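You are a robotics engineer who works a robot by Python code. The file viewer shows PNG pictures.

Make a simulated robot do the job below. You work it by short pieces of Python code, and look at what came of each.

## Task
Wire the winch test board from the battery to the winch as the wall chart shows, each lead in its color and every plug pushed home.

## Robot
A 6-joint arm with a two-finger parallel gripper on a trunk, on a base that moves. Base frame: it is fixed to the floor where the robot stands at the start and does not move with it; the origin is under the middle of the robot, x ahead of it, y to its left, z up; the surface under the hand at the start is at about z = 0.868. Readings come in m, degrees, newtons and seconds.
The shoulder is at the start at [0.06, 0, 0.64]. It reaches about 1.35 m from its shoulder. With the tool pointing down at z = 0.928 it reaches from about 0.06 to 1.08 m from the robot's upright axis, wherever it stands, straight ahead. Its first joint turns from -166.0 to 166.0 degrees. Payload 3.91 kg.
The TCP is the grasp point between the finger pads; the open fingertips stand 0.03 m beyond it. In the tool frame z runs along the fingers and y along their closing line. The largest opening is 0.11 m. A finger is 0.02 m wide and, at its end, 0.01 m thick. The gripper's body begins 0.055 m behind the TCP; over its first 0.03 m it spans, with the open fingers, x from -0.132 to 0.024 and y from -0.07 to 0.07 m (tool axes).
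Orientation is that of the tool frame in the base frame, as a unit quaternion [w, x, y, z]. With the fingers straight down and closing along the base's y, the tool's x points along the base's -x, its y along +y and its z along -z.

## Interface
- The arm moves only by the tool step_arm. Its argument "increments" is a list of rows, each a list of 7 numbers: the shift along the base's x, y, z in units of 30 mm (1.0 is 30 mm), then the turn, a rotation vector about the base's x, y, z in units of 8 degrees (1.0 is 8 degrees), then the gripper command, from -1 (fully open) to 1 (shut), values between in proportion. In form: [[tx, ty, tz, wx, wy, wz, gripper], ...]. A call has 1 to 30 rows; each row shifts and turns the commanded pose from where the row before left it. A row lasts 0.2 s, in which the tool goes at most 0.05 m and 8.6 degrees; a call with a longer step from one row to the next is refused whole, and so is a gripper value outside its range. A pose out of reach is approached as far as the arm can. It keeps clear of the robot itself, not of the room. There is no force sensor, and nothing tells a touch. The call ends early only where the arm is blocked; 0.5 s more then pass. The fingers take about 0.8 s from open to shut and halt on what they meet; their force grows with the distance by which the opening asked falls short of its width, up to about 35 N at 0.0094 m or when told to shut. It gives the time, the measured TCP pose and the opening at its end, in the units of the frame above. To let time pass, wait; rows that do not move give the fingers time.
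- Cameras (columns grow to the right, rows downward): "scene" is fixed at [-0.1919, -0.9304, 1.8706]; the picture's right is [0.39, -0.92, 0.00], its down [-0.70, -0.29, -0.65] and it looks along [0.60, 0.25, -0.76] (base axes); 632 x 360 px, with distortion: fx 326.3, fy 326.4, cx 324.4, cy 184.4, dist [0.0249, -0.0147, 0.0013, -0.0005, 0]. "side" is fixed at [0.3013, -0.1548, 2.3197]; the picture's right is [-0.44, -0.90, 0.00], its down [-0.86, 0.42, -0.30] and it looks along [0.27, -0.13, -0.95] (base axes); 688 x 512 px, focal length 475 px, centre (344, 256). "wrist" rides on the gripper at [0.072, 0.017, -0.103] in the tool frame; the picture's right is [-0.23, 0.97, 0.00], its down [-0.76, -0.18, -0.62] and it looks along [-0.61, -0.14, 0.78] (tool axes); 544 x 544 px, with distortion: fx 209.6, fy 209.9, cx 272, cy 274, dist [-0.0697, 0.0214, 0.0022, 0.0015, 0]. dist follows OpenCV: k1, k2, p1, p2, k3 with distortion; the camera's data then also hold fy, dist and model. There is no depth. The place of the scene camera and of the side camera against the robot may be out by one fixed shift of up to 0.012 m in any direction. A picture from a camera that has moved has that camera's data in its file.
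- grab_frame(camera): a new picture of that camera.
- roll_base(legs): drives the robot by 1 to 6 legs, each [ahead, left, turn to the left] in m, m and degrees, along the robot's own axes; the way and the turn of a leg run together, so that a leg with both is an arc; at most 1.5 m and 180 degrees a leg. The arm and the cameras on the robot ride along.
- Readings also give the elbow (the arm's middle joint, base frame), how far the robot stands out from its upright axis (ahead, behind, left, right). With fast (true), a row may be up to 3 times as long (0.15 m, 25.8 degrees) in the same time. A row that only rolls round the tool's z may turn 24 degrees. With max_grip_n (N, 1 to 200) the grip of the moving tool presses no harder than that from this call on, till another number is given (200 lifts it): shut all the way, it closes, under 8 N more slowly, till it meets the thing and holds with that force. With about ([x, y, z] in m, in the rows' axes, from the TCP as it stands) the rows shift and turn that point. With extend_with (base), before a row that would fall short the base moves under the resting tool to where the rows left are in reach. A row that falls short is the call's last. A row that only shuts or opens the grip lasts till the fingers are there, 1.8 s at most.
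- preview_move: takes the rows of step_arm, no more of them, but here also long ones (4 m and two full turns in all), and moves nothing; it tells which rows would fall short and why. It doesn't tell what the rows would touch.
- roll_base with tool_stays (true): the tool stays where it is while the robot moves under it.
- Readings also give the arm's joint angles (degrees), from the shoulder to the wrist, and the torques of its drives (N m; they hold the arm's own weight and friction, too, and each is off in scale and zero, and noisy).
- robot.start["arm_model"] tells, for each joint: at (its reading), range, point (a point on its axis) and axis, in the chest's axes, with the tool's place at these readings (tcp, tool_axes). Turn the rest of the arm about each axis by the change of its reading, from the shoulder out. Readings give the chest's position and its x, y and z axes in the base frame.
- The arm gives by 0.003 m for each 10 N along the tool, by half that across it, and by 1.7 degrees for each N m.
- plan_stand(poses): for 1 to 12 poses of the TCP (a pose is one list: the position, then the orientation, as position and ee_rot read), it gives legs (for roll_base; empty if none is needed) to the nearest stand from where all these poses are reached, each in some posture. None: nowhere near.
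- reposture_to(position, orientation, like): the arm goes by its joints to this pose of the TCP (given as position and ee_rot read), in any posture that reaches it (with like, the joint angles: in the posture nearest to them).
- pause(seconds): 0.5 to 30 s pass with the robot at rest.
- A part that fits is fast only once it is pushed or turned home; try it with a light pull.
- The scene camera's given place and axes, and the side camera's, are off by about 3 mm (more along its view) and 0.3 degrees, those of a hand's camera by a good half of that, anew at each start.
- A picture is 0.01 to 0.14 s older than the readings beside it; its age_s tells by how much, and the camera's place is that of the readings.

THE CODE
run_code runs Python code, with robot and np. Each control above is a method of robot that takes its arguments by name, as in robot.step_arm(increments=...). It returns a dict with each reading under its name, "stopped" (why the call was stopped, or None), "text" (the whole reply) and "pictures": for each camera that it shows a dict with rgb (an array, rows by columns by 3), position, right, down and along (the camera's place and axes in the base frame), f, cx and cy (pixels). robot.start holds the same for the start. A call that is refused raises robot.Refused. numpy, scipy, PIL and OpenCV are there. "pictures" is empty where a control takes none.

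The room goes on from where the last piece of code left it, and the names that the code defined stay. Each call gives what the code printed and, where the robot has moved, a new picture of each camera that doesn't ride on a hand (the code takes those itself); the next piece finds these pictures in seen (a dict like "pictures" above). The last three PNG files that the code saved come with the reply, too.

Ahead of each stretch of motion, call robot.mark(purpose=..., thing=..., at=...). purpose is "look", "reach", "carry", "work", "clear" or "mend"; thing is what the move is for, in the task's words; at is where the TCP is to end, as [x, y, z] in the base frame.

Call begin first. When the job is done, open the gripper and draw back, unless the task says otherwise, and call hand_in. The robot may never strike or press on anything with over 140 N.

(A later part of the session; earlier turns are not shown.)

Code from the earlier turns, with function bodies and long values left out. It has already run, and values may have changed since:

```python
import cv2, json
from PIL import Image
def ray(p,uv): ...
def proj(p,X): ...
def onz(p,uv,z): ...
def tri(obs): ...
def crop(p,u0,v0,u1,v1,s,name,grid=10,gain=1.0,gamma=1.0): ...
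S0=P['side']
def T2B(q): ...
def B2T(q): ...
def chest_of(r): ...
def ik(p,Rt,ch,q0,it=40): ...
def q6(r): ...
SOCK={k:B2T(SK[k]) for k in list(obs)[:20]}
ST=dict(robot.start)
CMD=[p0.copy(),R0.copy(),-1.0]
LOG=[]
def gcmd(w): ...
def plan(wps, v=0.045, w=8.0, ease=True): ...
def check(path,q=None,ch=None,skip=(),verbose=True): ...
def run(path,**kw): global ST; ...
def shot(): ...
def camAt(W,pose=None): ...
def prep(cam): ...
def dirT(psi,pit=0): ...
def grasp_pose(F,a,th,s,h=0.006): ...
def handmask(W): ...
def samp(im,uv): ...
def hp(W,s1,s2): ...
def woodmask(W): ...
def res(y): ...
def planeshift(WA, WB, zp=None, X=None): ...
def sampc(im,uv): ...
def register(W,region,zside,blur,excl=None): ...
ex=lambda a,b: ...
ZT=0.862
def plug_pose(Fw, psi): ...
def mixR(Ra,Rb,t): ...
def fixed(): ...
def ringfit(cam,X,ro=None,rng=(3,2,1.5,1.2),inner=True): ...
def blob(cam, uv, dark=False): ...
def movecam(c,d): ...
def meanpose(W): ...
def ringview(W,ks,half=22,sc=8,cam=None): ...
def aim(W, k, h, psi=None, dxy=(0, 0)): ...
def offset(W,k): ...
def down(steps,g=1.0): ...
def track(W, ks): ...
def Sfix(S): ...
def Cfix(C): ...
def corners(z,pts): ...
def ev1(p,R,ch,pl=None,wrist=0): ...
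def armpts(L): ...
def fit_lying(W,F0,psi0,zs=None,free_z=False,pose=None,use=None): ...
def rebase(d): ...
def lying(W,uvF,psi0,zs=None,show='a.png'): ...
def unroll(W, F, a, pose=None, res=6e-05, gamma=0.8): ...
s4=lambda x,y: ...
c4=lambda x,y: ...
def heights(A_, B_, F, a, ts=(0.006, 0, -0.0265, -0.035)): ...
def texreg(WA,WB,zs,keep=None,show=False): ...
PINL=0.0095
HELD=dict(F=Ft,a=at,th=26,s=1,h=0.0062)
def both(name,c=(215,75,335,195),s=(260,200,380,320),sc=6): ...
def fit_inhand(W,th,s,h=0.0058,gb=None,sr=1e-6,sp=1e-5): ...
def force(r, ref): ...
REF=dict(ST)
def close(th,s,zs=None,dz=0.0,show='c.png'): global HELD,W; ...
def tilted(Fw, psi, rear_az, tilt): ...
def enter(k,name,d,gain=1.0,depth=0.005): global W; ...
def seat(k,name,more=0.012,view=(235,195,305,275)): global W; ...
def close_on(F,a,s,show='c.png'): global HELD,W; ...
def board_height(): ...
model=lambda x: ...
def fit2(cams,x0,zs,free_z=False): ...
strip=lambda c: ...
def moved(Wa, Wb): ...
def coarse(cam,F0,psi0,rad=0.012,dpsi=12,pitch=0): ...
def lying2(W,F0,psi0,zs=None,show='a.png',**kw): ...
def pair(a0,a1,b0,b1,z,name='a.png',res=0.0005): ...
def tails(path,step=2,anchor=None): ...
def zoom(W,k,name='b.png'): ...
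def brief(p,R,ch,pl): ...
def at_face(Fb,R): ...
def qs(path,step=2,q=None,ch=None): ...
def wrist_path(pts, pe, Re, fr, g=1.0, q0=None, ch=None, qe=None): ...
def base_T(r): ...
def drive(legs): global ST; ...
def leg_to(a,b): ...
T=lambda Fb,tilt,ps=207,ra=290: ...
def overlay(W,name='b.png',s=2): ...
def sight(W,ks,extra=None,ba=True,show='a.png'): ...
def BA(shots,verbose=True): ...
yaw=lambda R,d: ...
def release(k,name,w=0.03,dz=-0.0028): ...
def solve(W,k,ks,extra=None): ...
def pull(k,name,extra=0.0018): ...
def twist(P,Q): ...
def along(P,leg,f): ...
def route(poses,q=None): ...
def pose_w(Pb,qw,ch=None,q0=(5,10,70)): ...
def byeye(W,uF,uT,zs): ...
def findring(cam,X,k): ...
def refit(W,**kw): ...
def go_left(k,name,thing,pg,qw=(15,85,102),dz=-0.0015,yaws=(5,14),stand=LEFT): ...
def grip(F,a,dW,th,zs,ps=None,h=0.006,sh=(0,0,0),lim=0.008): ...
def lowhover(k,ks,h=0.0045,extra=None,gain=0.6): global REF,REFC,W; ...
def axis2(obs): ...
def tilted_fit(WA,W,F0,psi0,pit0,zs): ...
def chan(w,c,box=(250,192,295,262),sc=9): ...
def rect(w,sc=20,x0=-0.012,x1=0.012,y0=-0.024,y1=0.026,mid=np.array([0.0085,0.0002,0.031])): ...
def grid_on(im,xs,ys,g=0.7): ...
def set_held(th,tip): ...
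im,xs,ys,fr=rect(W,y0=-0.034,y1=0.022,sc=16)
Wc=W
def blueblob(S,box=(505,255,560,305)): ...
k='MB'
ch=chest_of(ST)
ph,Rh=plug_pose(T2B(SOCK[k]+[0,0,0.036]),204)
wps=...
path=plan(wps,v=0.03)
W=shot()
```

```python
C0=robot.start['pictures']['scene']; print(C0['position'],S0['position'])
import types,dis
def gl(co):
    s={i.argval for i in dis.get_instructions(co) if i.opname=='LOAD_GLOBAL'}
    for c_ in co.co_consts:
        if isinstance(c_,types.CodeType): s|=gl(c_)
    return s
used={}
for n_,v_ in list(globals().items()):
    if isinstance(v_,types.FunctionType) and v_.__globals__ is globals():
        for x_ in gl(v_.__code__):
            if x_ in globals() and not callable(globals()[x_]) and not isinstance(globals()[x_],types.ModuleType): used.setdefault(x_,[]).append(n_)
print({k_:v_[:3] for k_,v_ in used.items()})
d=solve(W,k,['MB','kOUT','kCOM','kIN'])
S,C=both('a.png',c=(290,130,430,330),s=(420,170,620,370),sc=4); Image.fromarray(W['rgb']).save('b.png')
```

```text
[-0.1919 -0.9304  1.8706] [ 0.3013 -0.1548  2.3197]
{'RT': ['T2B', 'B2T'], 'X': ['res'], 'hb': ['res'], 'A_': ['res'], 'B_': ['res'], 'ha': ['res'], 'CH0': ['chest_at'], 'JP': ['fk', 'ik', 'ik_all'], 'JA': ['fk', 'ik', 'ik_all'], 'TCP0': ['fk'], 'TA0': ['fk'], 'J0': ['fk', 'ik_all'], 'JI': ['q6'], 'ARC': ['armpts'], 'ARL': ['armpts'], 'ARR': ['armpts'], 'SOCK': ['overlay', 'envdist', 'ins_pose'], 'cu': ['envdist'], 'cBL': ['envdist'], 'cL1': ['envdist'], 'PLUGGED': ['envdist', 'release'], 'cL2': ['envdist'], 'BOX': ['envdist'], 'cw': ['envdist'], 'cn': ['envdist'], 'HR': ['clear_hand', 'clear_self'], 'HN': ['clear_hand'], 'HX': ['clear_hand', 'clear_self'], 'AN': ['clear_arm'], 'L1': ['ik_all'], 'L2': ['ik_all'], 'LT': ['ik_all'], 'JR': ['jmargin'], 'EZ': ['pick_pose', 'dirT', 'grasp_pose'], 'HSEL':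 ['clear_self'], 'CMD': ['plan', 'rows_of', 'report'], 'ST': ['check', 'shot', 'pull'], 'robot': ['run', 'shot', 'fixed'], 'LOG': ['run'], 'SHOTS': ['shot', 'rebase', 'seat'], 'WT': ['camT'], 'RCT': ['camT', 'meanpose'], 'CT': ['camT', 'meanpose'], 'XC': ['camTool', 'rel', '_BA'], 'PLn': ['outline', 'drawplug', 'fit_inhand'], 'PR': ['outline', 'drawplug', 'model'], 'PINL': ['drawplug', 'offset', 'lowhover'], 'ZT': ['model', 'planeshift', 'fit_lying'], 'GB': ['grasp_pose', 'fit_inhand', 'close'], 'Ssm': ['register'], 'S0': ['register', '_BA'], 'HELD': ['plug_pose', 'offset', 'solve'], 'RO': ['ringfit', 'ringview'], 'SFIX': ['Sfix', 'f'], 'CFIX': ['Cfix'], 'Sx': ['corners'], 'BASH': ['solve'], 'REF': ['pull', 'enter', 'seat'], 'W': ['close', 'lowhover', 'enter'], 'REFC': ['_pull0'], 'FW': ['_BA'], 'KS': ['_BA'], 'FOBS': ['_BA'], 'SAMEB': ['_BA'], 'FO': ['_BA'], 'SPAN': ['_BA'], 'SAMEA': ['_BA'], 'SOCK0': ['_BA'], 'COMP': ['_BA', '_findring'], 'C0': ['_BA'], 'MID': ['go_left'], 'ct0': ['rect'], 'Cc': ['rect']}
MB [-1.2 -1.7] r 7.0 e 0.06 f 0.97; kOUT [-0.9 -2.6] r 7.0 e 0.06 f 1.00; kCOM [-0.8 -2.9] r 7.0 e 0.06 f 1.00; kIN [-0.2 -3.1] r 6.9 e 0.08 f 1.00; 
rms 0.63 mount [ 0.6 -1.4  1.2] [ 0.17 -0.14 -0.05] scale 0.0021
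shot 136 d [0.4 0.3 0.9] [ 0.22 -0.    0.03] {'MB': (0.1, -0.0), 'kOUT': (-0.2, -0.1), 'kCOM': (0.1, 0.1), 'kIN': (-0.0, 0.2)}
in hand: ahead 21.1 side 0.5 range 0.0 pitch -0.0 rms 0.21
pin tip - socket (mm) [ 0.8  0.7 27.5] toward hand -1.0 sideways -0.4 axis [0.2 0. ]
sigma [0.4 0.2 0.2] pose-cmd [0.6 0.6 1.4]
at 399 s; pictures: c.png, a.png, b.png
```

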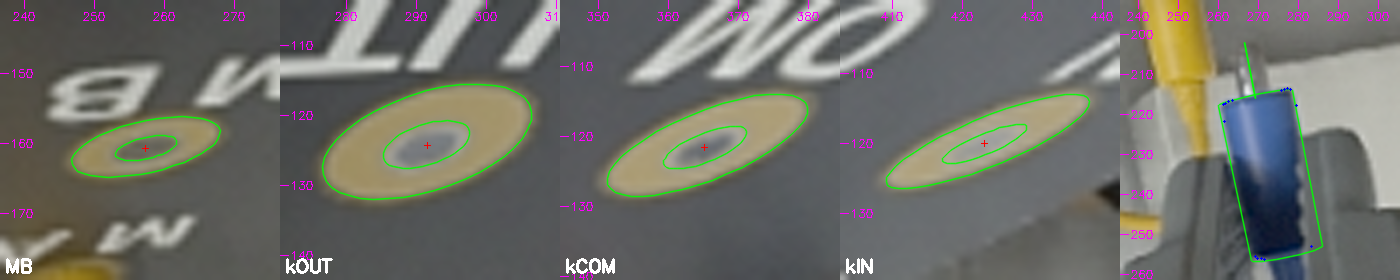

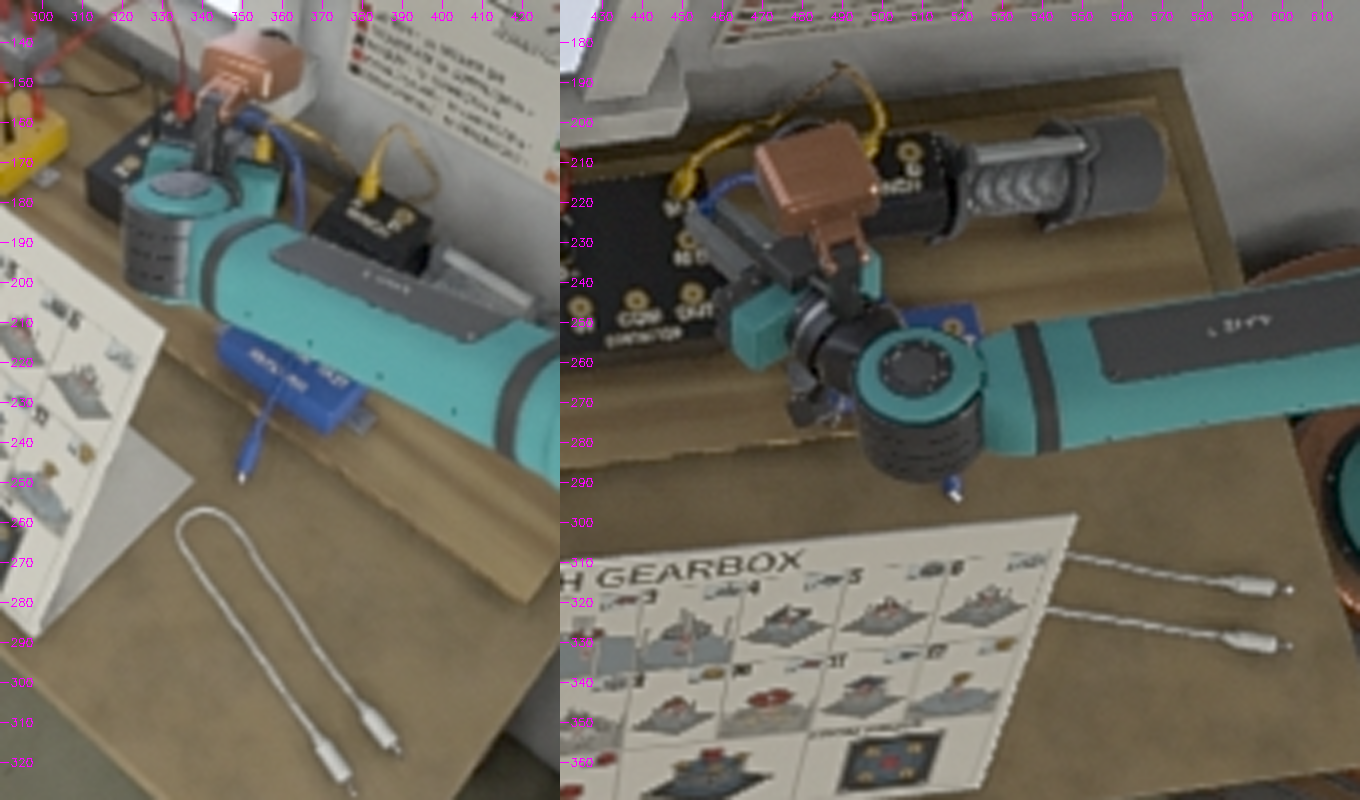

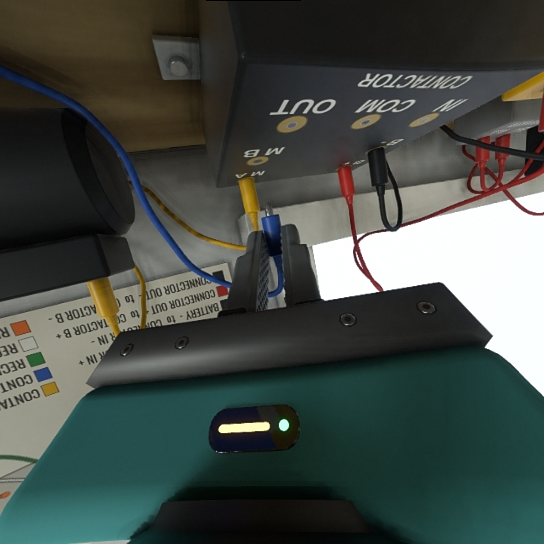

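```python
d=lowhover(k,['MB','kOUT','kCOM','kIN']); zoom(W,k)
Image.fromarray(np.hstack([grid_on(rect(w,y0=-0.034,y1=0.022,sc=16)[0],xs,ys) for w in (Wc,W)])).save('a.png')
```

```text
n=4 hand 31 fing/winch@2 arm 40 wrist/rib13@0 self 38 jm 50 dq 1 min|j6| 58 q [  3.  13.  97. -70.  58.  98.]
t=400.4 TCP(bench) [ 0.792  -0.462   0.9703] err mm [0.2 0.7 0.5] deg [-0.11 -0.45  0.22] open 0.0113 q [  3.4  12.4  97.4 -70.   58.4  97.7] stopped None
MB [0.1 0.3] r 7.1 e 0.08 f 0.89; kOUT [-0.   0.2] r 7.1 e 0.08 f 1.00; kCOM [0.1 0.2] r 7.2 e 0.07 f 1.00; kIN [-0.   0.3] r 7.2 e 0.11 f 0.94; 
rms 0.62 mount [ 0.6 -1.4  1.2] [ 0.17 -0.14 -0.06] scale 0.0021
shot 137 d [0.3 0.1 0.2] [-0.02  0.03 -0.01] {'MB': (-0.0, -0.0), 'kOUT': (0.0, 0.0), 'kCOM': (-0.1, 0.0), 'kIN': (0.0, -0.0)}
in hand: ahead 21.3 side -0.1 range 0.0 pitch -0.0 rms 0.38
pin tip - socket (mm) [ 0.  -0.   3.9] toward hand 0.0 sideways 0.0 axis [ 0.1 -0.2]
sigma [0.4 0.2 0.1] pose-cmd [0.3 0.5 0.9]
at 400 s; pictures: scene, side, c.png, b.png, a.png
```

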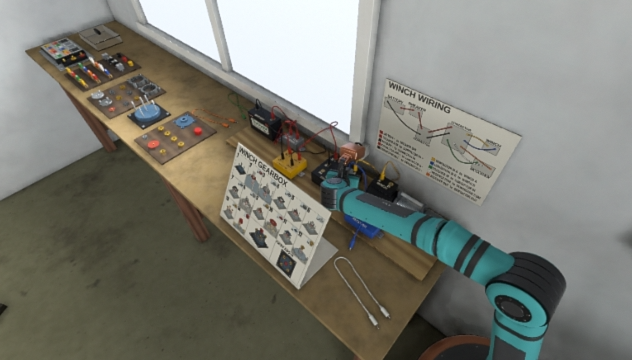

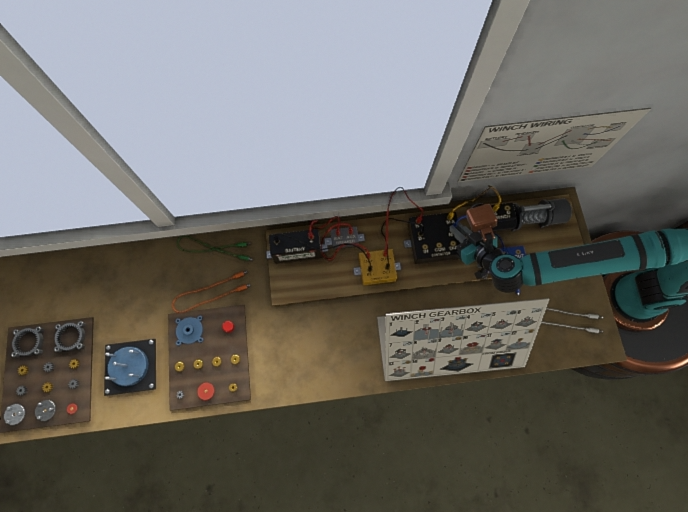

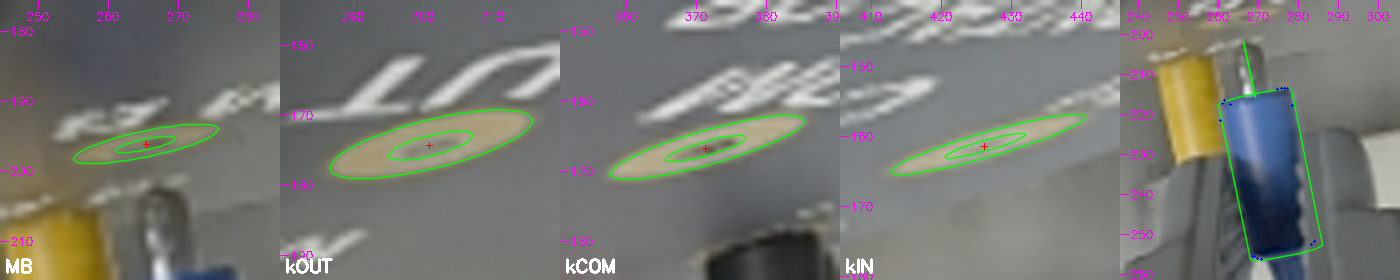

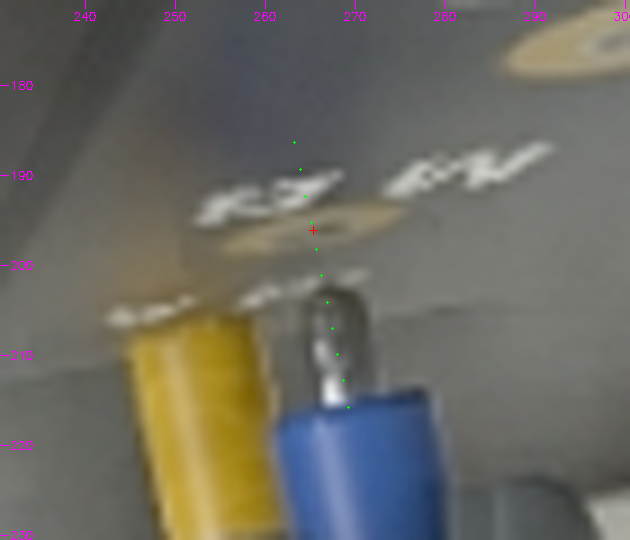

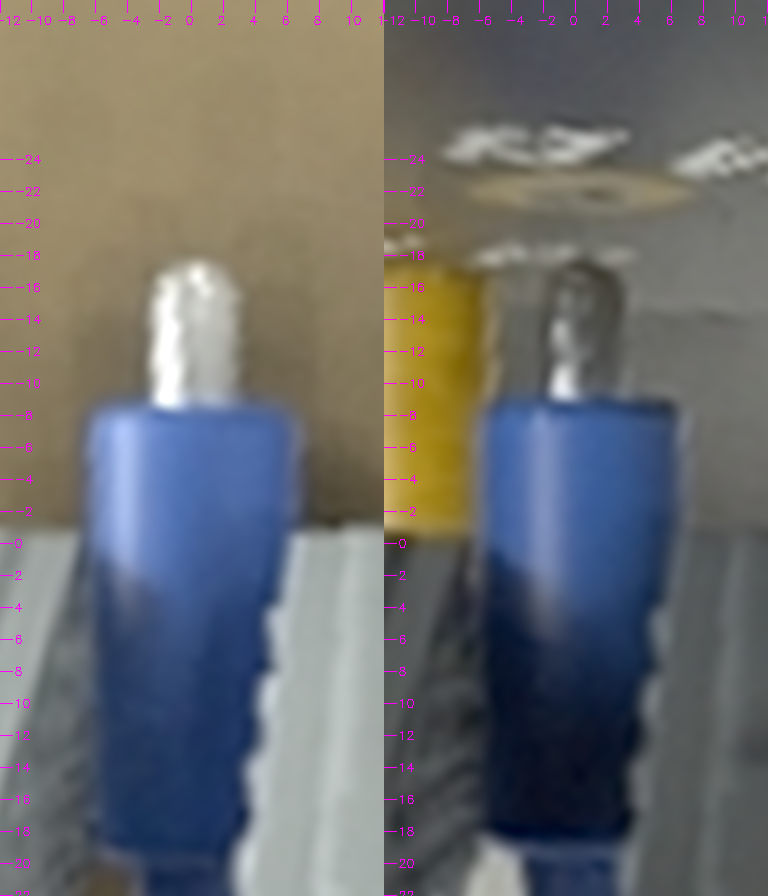

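```python
def insert(k,name,d,gain=1.0,depth=0.004,more=0.0105):
    enter(k,name,d,gain=gain,depth=depth); f=force(ST,REF); 
    Image.fromarray(grid_on(rect(W,y0=-0.034,y1=0.022,sc=12)[0],*rect(W,y0=-0.034,y1=0.022,sc=12)[1:3])).save('a.png')
    if f.mean()>10: print('force high, stopping'); return False
    return seat(k,name,more=more)
print(insert(k,'blue plug in contactor M B',d))
```

```text
t=401.4 TCP(bench) [ 0.7914 -0.4628  0.9648] err mm [-0.4 -0.1  2.9] deg [-0.21 -0.59  0.  ] open 0.0113 q [  3.3  12.6  97.8 -70.5  58.5  98.4] stopped None
force [4.5 1.7]
in hand: ahead 21.0 side 0.0 range 0.0 pitch -0.0 rms 0.29
t=402.3 TCP(bench) [ 0.791  -0.4631  0.9573] err mm [-0.8 -0.4  5.9] deg [ 0.31 -1.    0.34] open 0.0113 q [  3.2  12.7  98.8 -71.9  58.  100.2] stopped None
press force [12.5  8.3] hand sank 7.5 mm
in hand: ahead 20.9 side 0.3 range 0.0 pitch -0.0 rms 0.23
t=402.9 TCP(bench) [ 0.7912 -0.4627  0.9576] err mm [-0.6 -0.  -1. ] deg [-0.15 -0.63  0.17] open 0.0113 q [  3.3  12.7  98.5 -70.9  58.2  99.3] stopped None
pull force [-4.2 -1.8] hand rose 0.3 mm
True
at 403 s; pictures: scene, side, a.png, b.png
```

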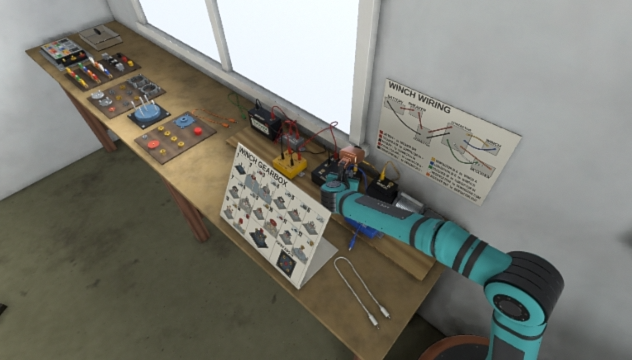

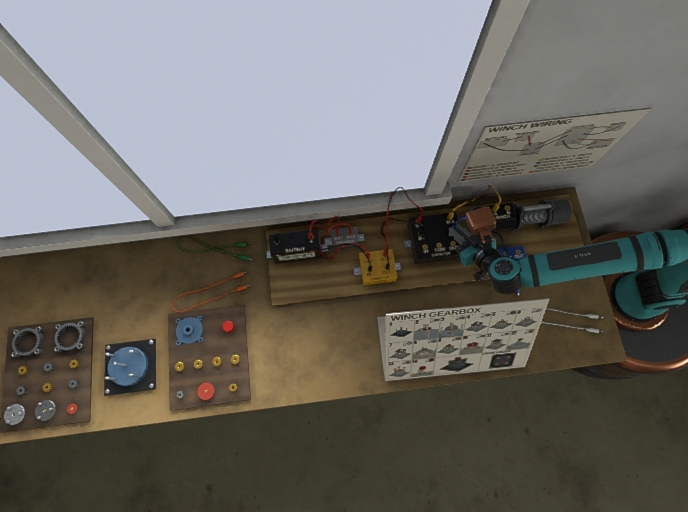

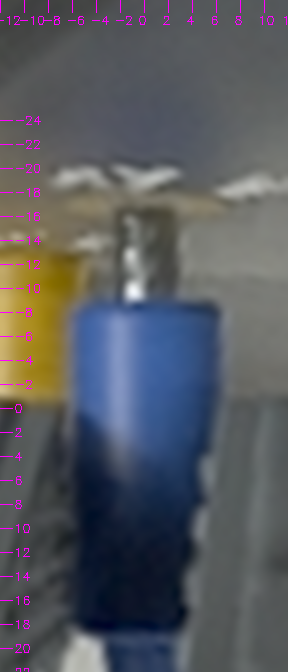

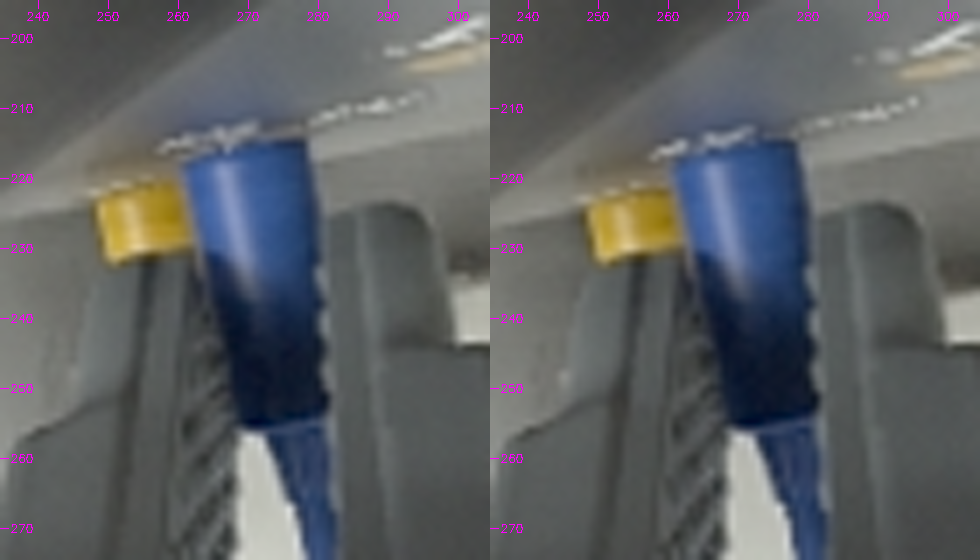

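```python
S,C=fixed(); Image.fromarray(np.hstack([crop(C,335,210,380,260,14,None,gamma=0.7),crop(S,495,260,540,310,14,None,gamma=0.7)])).save('a.png')
```

```text
at 403 s; pictures: a.png
```

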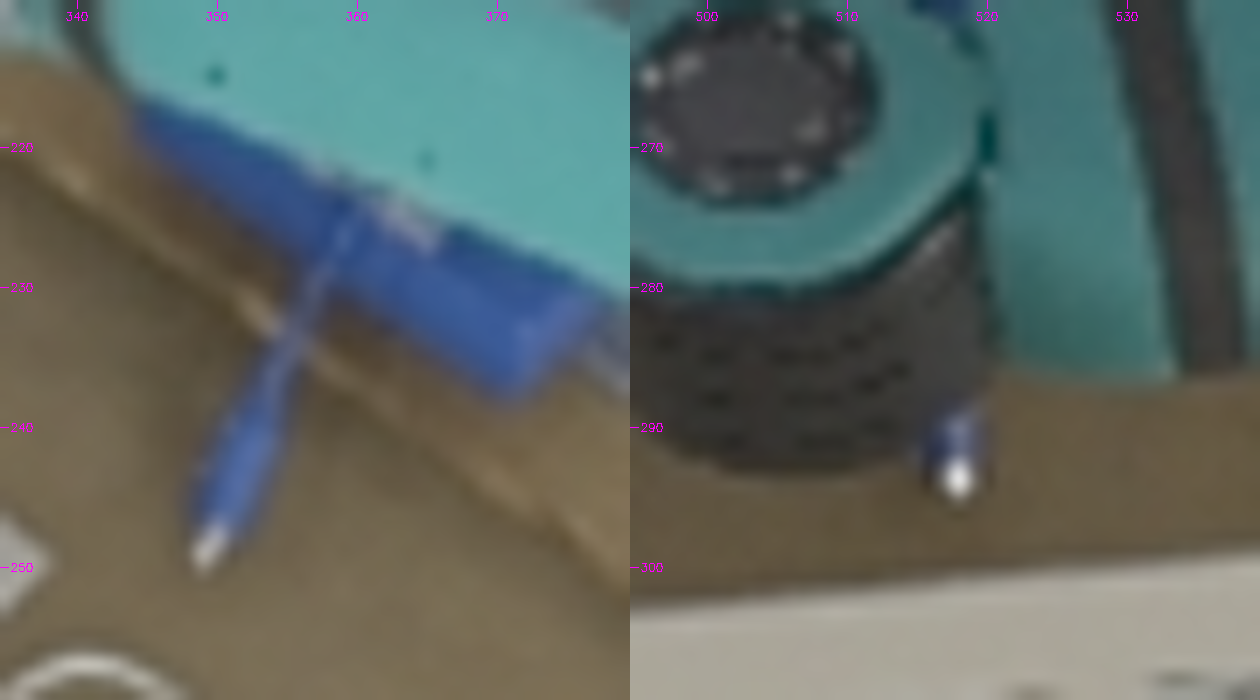

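```python
Xt,e=tri([(Cfix(C),np.array([349.3,248.9])),(Sfix(S),np.array([517.9,293.7]))]); print(B2T(Xt),e)
Xc=onz(Cfix(C),np.array([359.6,225.5]),0.9115); print(B2T(Xc))
Xt=onz(Sfix(S),np.array([517.9,293.7]),ZT+0.004); print(B2T(Xt),B2T(onz(Cfix(C),np.array([349.3,248.9]),ZT+0.004)))
v_=B2T(Xt-Xc); print(np.degrees(np.arctan2(v_[1],v_[0]))%360,np.degrees(np.arcsin(v_[2]/np.linalg.norm(v_))))
a_=dirT(196,-28); Fb=Xt-a_*0.005; ch=chest_of(ST)
for th in (26,28,30,32):
    pg,Rg=grasp_pose(Fb,a_,th,1,0.0075); print(th,np.round(B2T(pg),3),ev1(pg,Rg,ch))
```

```text
[ 0.6005 -0.6342  0.8634] [array([ 0., -0.]), array([-0.,  0.])]
[ 0.6724 -0.6188  0.9115]
[ 0.6002 -0.6332  0.866 ] [ 0.5991 -0.6349  0.866 ]
191.23950594189415 -31.72041220348318
26 [ 0.62  -0.628  0.904] hand=36 housing/winch | q=[  2   3 104  -2  72  73] arm=29 wrist/card self=39
28 [ 0.62  -0.628  0.904] hand=33 housing/winch | q=[  3   3 104   0  73  72] arm=37 wrist/card self=39
30 [ 0.62  -0.627  0.904] hand=31 housing/winch | q=[  4   3 104   2  73  71] arm=45 wrist/card self=39
32 [ 0.621 -0.627  0.904] hand=29 housing/winch | q=[  4   4 104   4  74  70] arm=52 wrist/card self=39
at 403 s; pictures: none, as the robot has not moved
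```

```python
a_=dirT(192,-29); Fb=Xt-a_*0.005; th=31
pg,Rg=grasp_pose(Fb,a_,th,1,0.0085); ph=pg+[0,0,0.034]
g=gcmd(0.03); dz=-0.0015; p0,R0=CMD[0]+[0,0,dz],CMD[1].copy()
def after(p,R,g,fn):
    keep=list(CMD); CMD[:]=[p,R,g]
    try: return fn()
    finally: CMD[:]=keep
p1=p0-R0[:,2]*0.022+[0,0,0.004]; R1=yaw(R0,5); p2=T2B([0.765,-0.49,1.025]); R2=yaw(R0,14)
q2=ik(p2,R2,ch,q6(ST))[0]; print(np.round(q2))
wp=after(p2,R2,g,lambda:wrist_path([T2B([0.735,-0.545,1.07]),T2B([0.685,-0.60,1.06]),T2B([0.638,-0.625,1.005])],ph,Rg,[[.15,.0,.15],[.5,.35,.5],[.88,.85,.88]],g=g))
wps=[(p1,R1,g),(p2,R2,g)]+wp
path=plan(wps); check(path); qs(path,1)
```

```text
[  3.   5. 101. -68.  48.  87.]
n=13 hand 25 cam/card@10 arm 23 wrist/card@2 self 36 jm 38 dq 9 min|j6| 48 q [  4.   3. 101.   2.  77.  75.]
0 True [ 0.775 -0.47   0.969] [  2.  11. 100. -71.  55.  97.] self 40 hand 33 fing/winch arm 37 wrist/rib13
1 True [ 0.768 -0.483  1.009] [  3.   7. 100. -69.  50.  90.] self 44 hand 53 fing/winch arm 38 wrist/card
2 True [ 0.757 -0.506  1.045] [  3.   3. 101. -64.  48.  86.] self 46 hand 84 fing/wbox arm 23 wrist/card
3 True [ 0.739 -0.539  1.069] [  2.  -1. 102. -58.  48.  85.] self 46 hand 79 body/card arm 36 wrist/card
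4 True [ 0.72  -0.565  1.069] [  1.  -3. 102. -49.  51.  83.] self 45 hand 65 cam/card arm 51 wrist/card
5 True [ 0.701 -0.586  1.065] [  1.  -4. 102. -41.  54.  82.] self 44 hand 50 cam/card arm 64 wrist/card
6 True [ 0.685 -0.6    1.06 ] [  0.  -5. 101. -33.  58.  81.] self 43 hand 42 cam/card arm 74 wrist/card
7 True [ 0.671 -0.609  1.052] [  1.  -4. 100. -25.  63.  79.] self 42 hand 37 cam/card arm 72 wrist/card
8 True [ 0.658 -0.617  1.038] [  1.  -3.  99. -18.  67.  78.] self 40 hand 33 cam/card arm 68 wrist/card
9 True [ 0.646 -0.622  1.02 ] [  2.  -2.  99. -11.  70.  77.] self 39 hand 29 cam/card arm 64 wrist/card
10 True [ 0.635 -0.626  0.997] [ 3. -1. 99. -5. 73. 76.] self 37 hand 25 cam/card arm 55 wrist/card
11 True [ 0.625 -0.628  0.957] [  4.   1. 100.  -0.  76.  75.] self 36 hand 29 cam/card arm 41 wrist/card
12 True [ 0.621 -0.629  0.937] [  4.   3. 101.   2.  77.  75.] self 36 hand 34 cam/card arm 45 wrist/card
at 403 s; pictures: none, as the robot has not moved
```

```python
p2=T2B([0.778,-0.485,1.03]); R2=yaw(R0,17)
wp=after(p2,R2,g,lambda:wrist_path([T2B([0.748,-0.54,1.08]),T2B([0.692,-0.60,1.065]),T2B([0.642,-0.626,1.005])],ph,Rg,[[.13,.0,.15],[.5,.35,.5],[.88,.85,.88]],g=g))
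wps=[(p1,R1,g),(p2,R2,g)]+wp
path=plan(wps); c=check(path)
if c['arm']>0.028 and c['hand']>0.02:
    release(k,'blue plug in contactor M B',w=0.028,dz=dz)
    robot.mark(purpose='reach',thing='blue lead, second plug',at=[float(v) for v in pg])
    path=plan(wps); run(path[:-4]); WA=shot(); run(path[-4:]); W=shot()
    F,a,dW=tilted_fit(WA,W,Fb,192,-29,ZT)
    Image.fromarray(np.hstack([WA['rgb'],W['rgb']])).save('b.png')
```

```text
n=14 hand 28 cam/card@11 arm 36 wrist/rib13@0 self 36 jm 38 dq 9 min|j6| 43 q [  4.   3. 101.   2.  77.  75.]
t=403.3 TCP(bench) [ 0.7907 -0.4634  0.9588] err mm [-1.1 -0.7  1.7] deg [ 0.14 -0.08  0.05] open 0.0283 q [  3.2  12.6  98.4 -70.5  58.   99.3] stopped None
t=405.8 TCP(bench) [ 0.663  -0.6206  1.0385] err mm [ 1.6 -1.5  1.2] deg [ 0.21 -0.38  0.35] open 0.0294 q [  2.1  -3.9  99.4 -16.4  66.   76.1] stopped None
t=407.2 TCP(bench) [ 0.622  -0.6308  0.9406] err mm [ 0.8 -2.1  3.1] deg [ 0.14 -0.49  0.26] open 0.0294 q [  3.9   2.  101.4   1.6  76.7  74.7] stopped None
face [ 0.6045 -0.6317  0.8679] psi 194.8 pitch -25.2 +-2.0 shift [-0.7 -0.5] rms 0.32
at 407 s; pictures: scene, side, a.png, b.png
```

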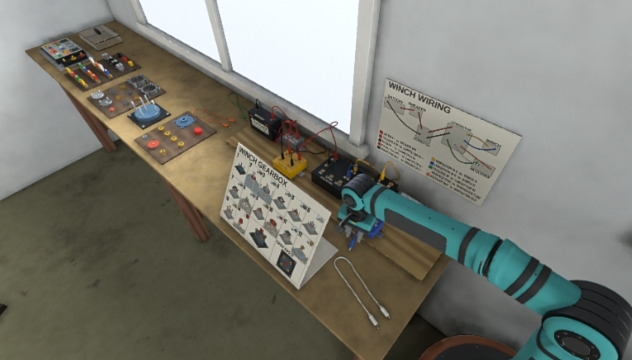

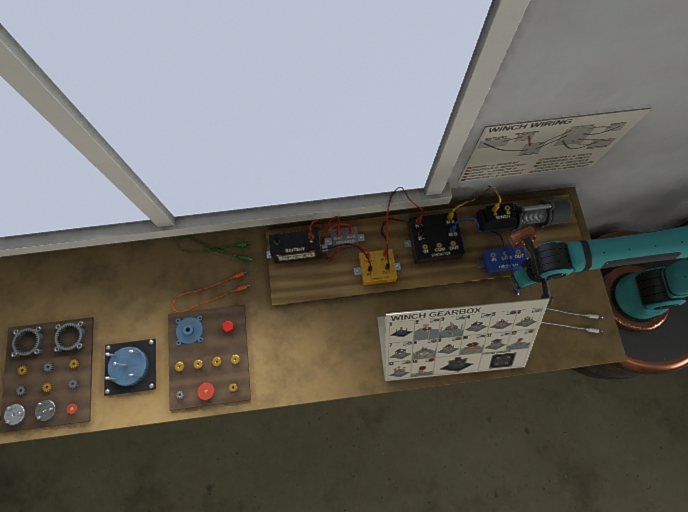

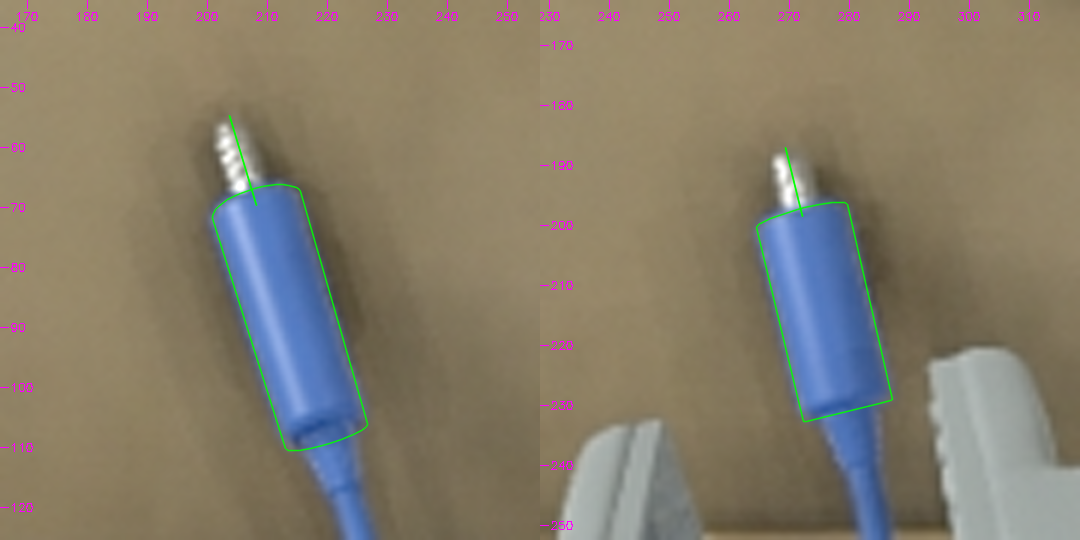

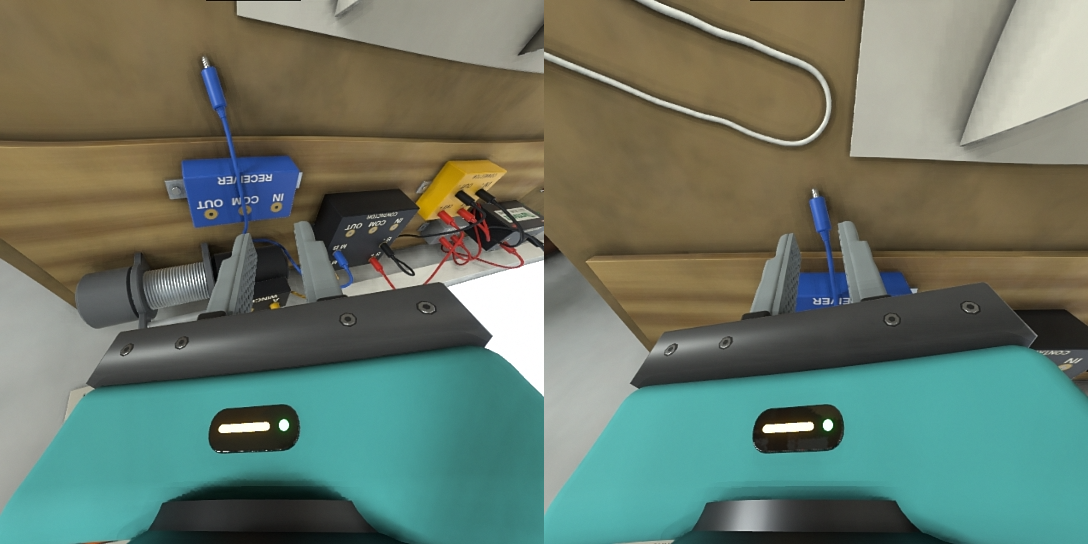

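```python
pg,Rg=grasp_pose(F+a*0.0015,a,29,1,0.0085); pg=pg-dW*[1,1,0.6]
path=plan([(pg+[0,0,0.012],Rg,CMD[2]),(pg,Rg,CMD[2])],v=0.02); c=check(path); print('corner z',(pg+Rg@[-0.01,0,0.03])[2]-ZT,(pg+Rg@[0.01,0,0.03])[2]-ZT)
if c['hand']>0.015:
    run(path); close_on(F,a,1); Wc=W
    Image.fromarray(grid_on(*rect(W,y0=-0.024,y1=0.026,sc=16)[:3])).save('a.png'); print(HELD)
```

```text
n=2 hand 28 housing/winch@1 arm 48 wrist/card@0 self 38 jm 40 dq 3 min|j6| 73 q [  4.   4. 104.   4.  73.  71.]
corner z 0.006914447054880979 0.008255223059132288
t=408.0 TCP(bench) [ 0.6208 -0.6281  0.902 ] err mm [-0.3 -2.3  2.5] deg [-0.11 -0.1   0.15] open 0.0294 q [  4.4   3.4 104.    3.6  73.8  70.9] stopped None
t=408.6 TCP(bench) [ 0.622  -0.6268  0.9028] err mm [ 0.8 -1.   3.3] deg [-0.11 -0.1   0.15] open 0.0118 q [  4.5   3.4 104.    3.6  73.9  70.8] stopped None
th 28.9 h 7.5
in hand: ahead 19.4 side 0.2 range -0.0 pitch 0.0 rms 0.27
{'th': np.float64(28.932300231604046), 's': 1, 'h': np.float64(0.0075357911656471046), 'a': array([ 0.8752, -0.    ,  0.4838]), 'F': array([0.0147, 0.0002, 0.0351])}
at 409 s; pictures: scene, side, c.png, a.png
```

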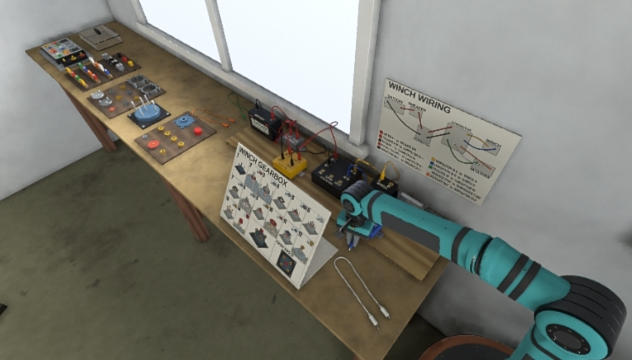

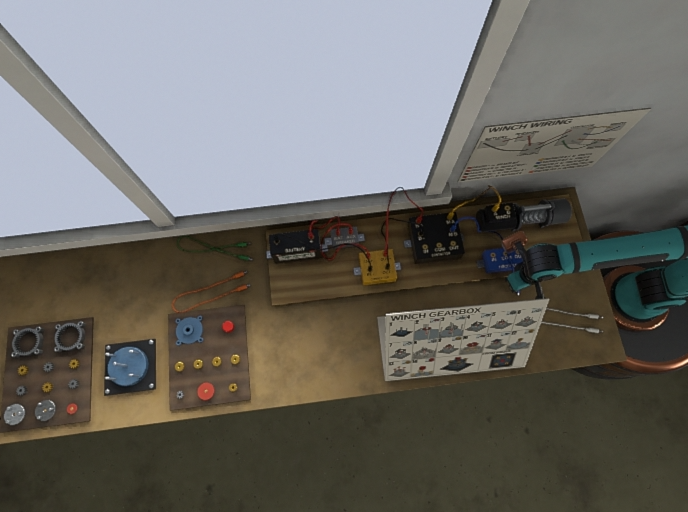

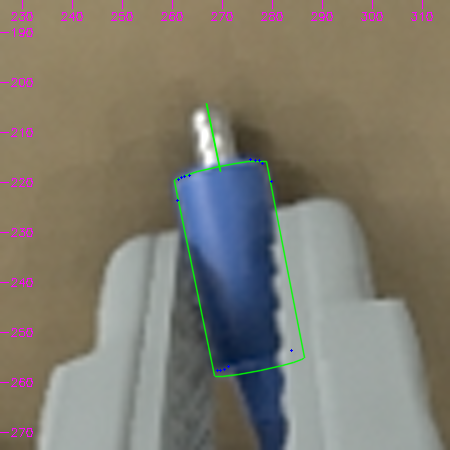

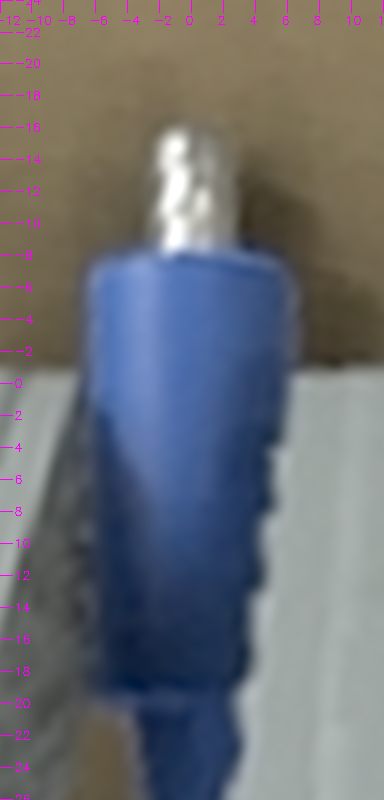

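```python
for i,(p_,R_,r_) in enumerate(LOG[-22:]): print(i-22,round(r_['time_s'],1),np.round(B2T(p_),3),r_['opening'])
```

```text
-22 360.3 [ 0.614 -0.632  0.902] 0.0111
-21 364.9 [ 0.826 -0.588  1.048] 0.0111
-20 365.9 [ 0.821 -0.591  1.024] 0.0111
-19 366.9 [ 0.822 -0.592  1.014] 0.0111
-18 367.9 [ 0.822 -0.592  1.003] 0.0112
-17 368.5 [ 0.822 -0.592  1.01 ] 0.0112
-16 369.2 [ 0.822 -0.592  1.008] 0.0284
-15 370.4 [ 0.75  -0.634  1.045] 0.0293
-14 374.3 [ 0.438 -0.769  0.926] 0.0293
-13 375.2 [ 0.44  -0.772  0.894] 0.0293
-12 375.8 [ 0.44  -0.772  0.894] 0.0113
-11 380.4 [ 0.526 -0.594  1.352] 0.0113
-10 398.9 [ 0.792 -0.462  0.993] 0.0113
-9 400.4 [ 0.792 -0.463  0.97 ] 0.0113
-8 401.4 [ 0.792 -0.463  0.962] 0.0113
-7 402.3 [ 0.792 -0.463  0.951] 0.0113
-6 402.9 [ 0.792 -0.463  0.959] 0.0113
-5 403.3 [ 0.792 -0.463  0.957] 0.0283
-4 405.8 [ 0.661 -0.619  1.037] 0.0294
-3 407.2 [ 0.621 -0.629  0.937] 0.0294
-2 408.0 [ 0.621 -0.626  0.9  ] 0.0294
-1 408.6 [ 0.621 -0.626  0.9  ] 0.0118
at 409 s; pictures: none, as the robot has not moved
```

```python
mid_=HELD['F']-HELD['a']*0.012; t_=np.radians(31); tip_=mid_+np.array([np.cos(t_),0,np.sin(t_)])*(0.012+PINL); set_held(31,tip_[[0,2]]); print(HELD)
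k='wB'; p0,R0=CMD[0].copy(),CMD[1].copy()
for ps in (190,200,210):
    p_,R_=plug_pose(T2B(SOCK[k]),ps); print(ps,ev1(p_,R_,ch))
ph,Rh=plug_pose(T2B(SOCK[k]+[0,0,0.036]),203)
wps=[(p0+T2B([0.004,0,0.03]),R0,1.),T([0.65,-0.64,0.98],60,197,17),T([0.715,-0.642,1.08],52,200,18),T([0.79,-0.637,1.135],42,202,15),T([0.842,-0.625,1.125],30,203,10),T([0.85,-0.619,1.065],13,203,10),(ph,Rh,1.)]
path=plan(wps,v=0.032); c=check(path); qs(path,2); tails(path,2,'MB')
```

```text
{'th': 31, 's': 1, 'h': 0.007967255958235754, 'a': array([0.8572, 0.    , 0.515 ]), 'F': array([0.0145, 0.0002, 0.0354])}
190 hand=33 fing/wbox | q=[  6   1 106 -63  69  98] arm=70 wrist/card self=32
200 hand=35 fing/wbox | q=[  7  -2 109 -64  59  92] arm=95 wrist/card self=39
210 hand=35 fing/wbox | q=[  9  -5 112 -64  49  86] arm=98 wrist/winch self=45
n=18 hand -2 housing/wall@12 arm 51 wrist/card@0 self 34 jm 26 dq 11 min|j6| 58 q [  8.  -4. 107. -62.  58.  87.]
0 True [ 0.623 -0.626  0.916] [  5.   4. 103.   4.  75.  71.] self 38 hand 28 housing/winch arm 51 wrist/card
2 True [ 0.642 -0.63   0.973] [ 6.  2. 98.  2. 81. 69.] self 36 hand 37 cam/card arm 67 wrist/card
4 True [ 0.67  -0.636  1.026] [ 8.  1. 93.  0. 85. 66.] self 34 hand 50 cam/card arm 106 wrist/card
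6 True [ 0.699 -0.639  1.08 ] [10.  1. 88. -3. 88. 63.] self 34 hand 89 cam/card arm 146 wrist/card
8 True [ 0.735 -0.64   1.128] [12.  1. 84. -7. 89. 60.] self 34 hand 75 housing/wall arm 180 wrist/wall
10 True [ 0.779 -0.639  1.169] [ 14.   1.  80. -10.  88.  57.] self 36 hand 38 housing/wall arm 152 wrist/wall
12 True [ 0.836 -0.632  1.166] [ 17.  -0.  83. -19.  76.  56.] self 42 hand -2 housing/wall arm 125 wrist/wall
14 True [ 0.838 -0.627  1.12 ] [ 13.  -3.  94. -35.  65.  66.] self 44 hand 24 housing/wall arm 151 wrist/wall
16 True [ 0.829 -0.626  1.06 ] [  9.  -4. 105. -57.  58.  82.] self 42 hand 62 fing/plug wA arm 107 wrist/card
17 True [ 0.825 -0.626  1.047] [  8.  -4. 107. -62.  58.  87.] self 41 hand 57 fing/plug wA arm 98 wrist/card
[ 0.607 -0.63   0.882] tail az 15 el 27 | hand az 15 el 86 dist 0.254
[ 0.626 -0.634  0.938] tail az 16 el 29 | hand az 16 el 88 dist 0.235
[ 0.656 -0.64   0.991] tail az 17 el 31 | hand az 330 el 90 dist 0.226
[ 0.687 -0.642  1.043] tail az 18 el 35 | hand az 213 el 86 dist 0.230
[ 0.726 -0.641  1.091] tail az 18 el 40 | hand az 213 el 81 dist 0.244
[ 0.774 -0.638  1.131] tail az 16 el 46 | hand az 215 el 74 dist 0.265
[ 0.838 -0.627  1.128] tail az 11 el 58 | hand az 213 el 62 dist 0.263
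[ 0.848 -0.62   1.084] tail az 10 el 72 | hand az 207 el 48 dist 0.232
[ 0.848 -0.617  1.028] tail az 10 el 87 | hand az 203 el 34 dist 0.197
[ 0.846 -0.617  1.016] tail az 20 el 90 | hand az 203 el 31 dist 0.190
at 409 s; pictures: none, as the robot has not moved
```

```python
wps=[(p0+T2B([0.004,0,0.03]),R0,1.),T([0.65,-0.64,0.98],58,197,17),T([0.715,-0.642,1.08],46,200,18),T([0.79,-0.637,1.14],31,202,15),T([0.843,-0.625,1.13],18,203,10),T([0.851,-0.619,1.065],8,203,10),(ph,Rh,1.)]
path=plan(wps,v=0.032); c=check(path)
if c['hand']>0.022 and c['arm']>0.03:
    robot.mark(purpose='carry',thing='blue lead to winch B',at=[float(v) for v in ph])
    run(path); W=shot(); d=solve(W,k,['wB'])
    S,C=fixed(); Image.fromarray(np.hstack([W['rgb'],crop(C,310,130,446,266,4,None,gamma=0.7),crop(S,420,160,556,296,4,None,gamma=0.7)])).save('b.png')
    Image.fromarray(np.hstack([grid_on(*rect(w,y0=-0.024,y1=0.026,sc=16)[:3]) for w in (Wc,W)])).save('a.png')
```

```text
n=17 hand 27 housing/winch@0 arm 51 wrist/card@0 self 34 jm 28 dq 8 min|j6| 58 q [  8.  -4. 107. -62.  58.  87.]
t=412.5 TCP(bench) [ 0.8237 -0.6255  1.0482] err mm [-1.7  0.7  1.5] deg [-0.26 -0.07 -0.01] open 0.0118 q [  7.8  -3.9 107.  -61.6  58.2  86.4] stopped None
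wB [-0.3 -1.4] r 7.2 e 0.05 f 0.94; 
rms 0.61 mount [ 0.6 -1.4  1.2] [ 0.17 -0.14 -0.05] scale 0.0021
shot 144 d [0.3 0.1 0.8] [ 0.   -0.01  0.  ] {'wB': (0.0, 0.0)}
in hand: ahead 19.1 side 0.3 range 0.0 pitch 0.0 rms 0.45
pin tip - socket (mm) [-0.4  0.3 28.7] toward hand 0.2 sideways -0.4 axis [ 0.1 -0.3]
sigma [1.3 0.4 0.5] pose-cmd [-0.5  0.5  1.6]
at 413 s; pictures: scene, side, c.png, b.png, a.png
```

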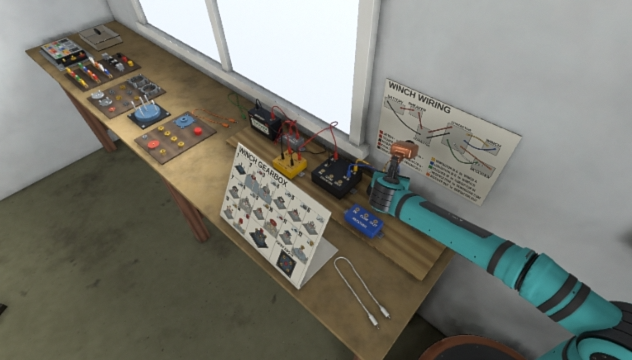

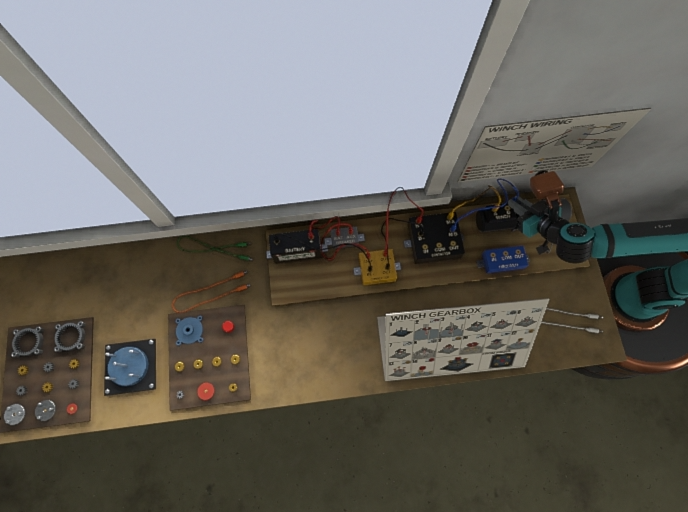

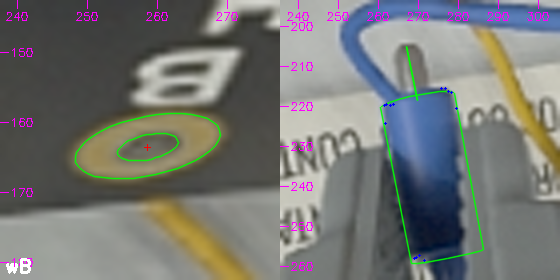

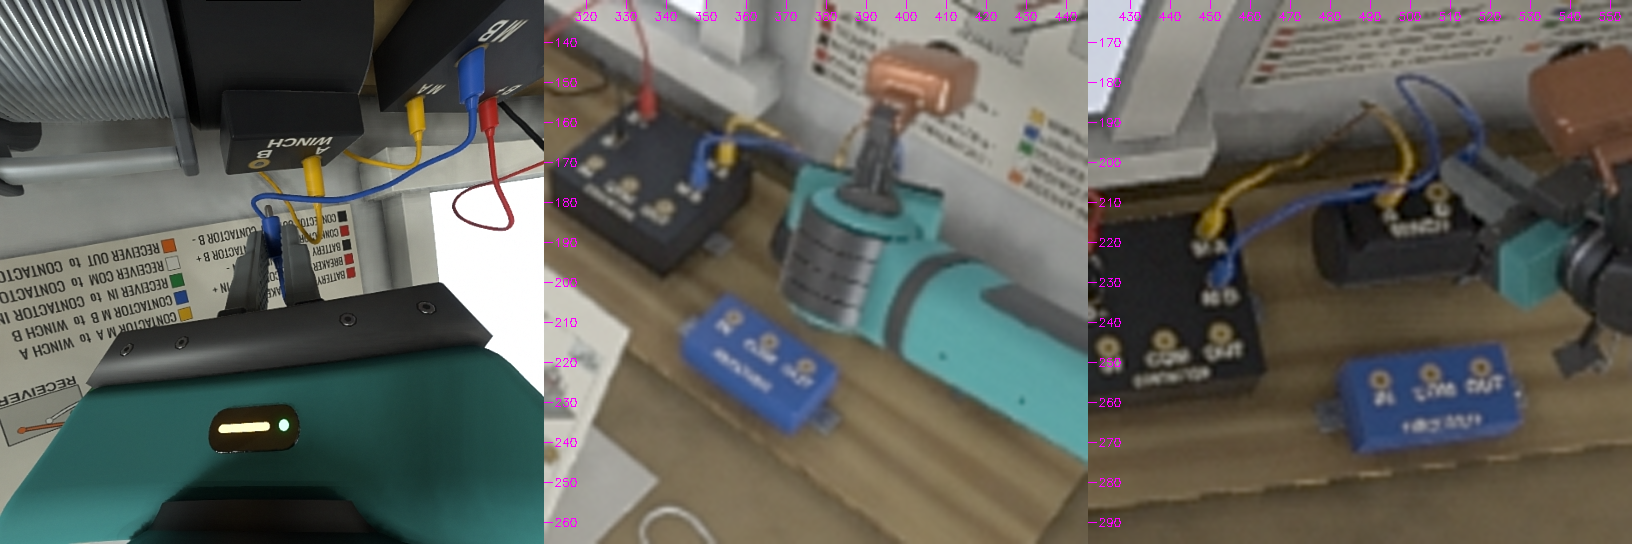

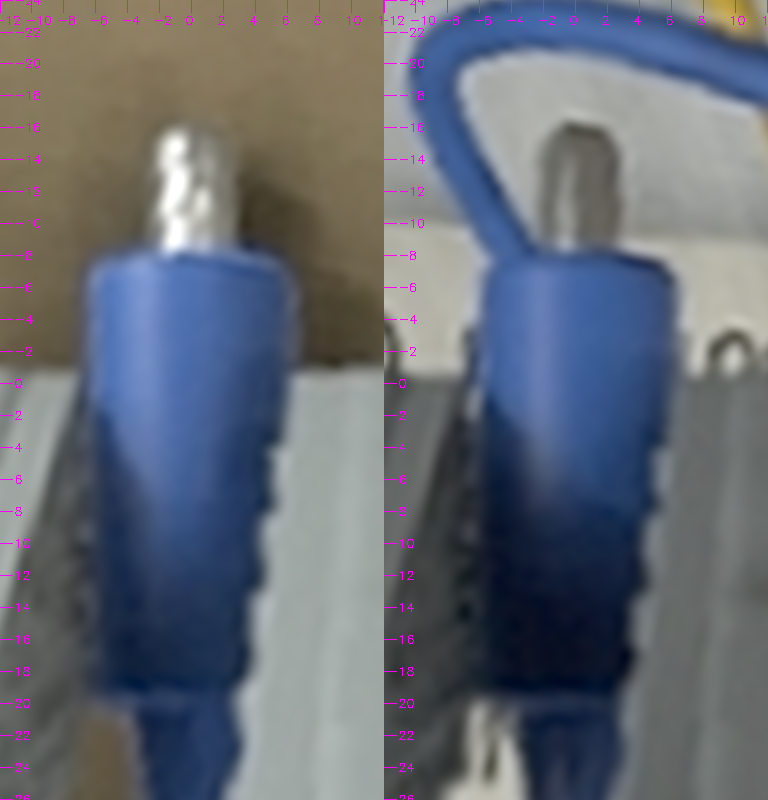

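```python
camW=camAt(W,W['pose']); Sf=Sfix(S)
im=crop(S,470,165,535,225,14,None,gamma=0.7); px=lambda uv:tuple(int(round(t)) for t in (np.array(uv)-[470,165]+0.5)*14)
for uv,col in (((340,198),(255,0,0)),((314,200),(0,255,0)),((295,198),(255,255,0)),((275,196.5),(0,255,255)),((258,197),(255,0,255)),((253,204),(255,255,255))):
    r_=ray(camW,np.array(uv,float))
    for t in np.arange(0.12,0.25,0.01): cv2.circle(im,px(proj(Sf,camW['position']+r_*t)),3 if abs(t-0.15)<1e-6 or abs(t-0.2)<1e-6 else 1,col,-1)
    print(uv,np.round(B2T(camW['position']+r_*0.15),3),np.round(B2T(camW['position']+r_*0.2),3))
Image.fromarray(im).save('a.png'); crop(W,230,140,380,260,6,'b.png',gamma=0.7);
```

```text
(340, 198) [ 0.824 -0.574  1.015] [ 0.865 -0.545  1.007]
(314, 200) [ 0.833 -0.588  1.012] [ 0.876 -0.564  1.003]
(295, 198) [ 0.838 -0.599  1.008] [ 0.882 -0.579  0.998]
(275, 196.5) [ 0.842 -0.611  1.005] [ 0.888 -0.595  0.993]
(258, 197) [ 0.845 -0.622  1.003] [ 0.892 -0.61   0.991]
(253, 204) [ 0.847 -0.626  1.007] [ 0.894 -0.615  0.996]
at 413 s; pictures: a.png, b.png
```

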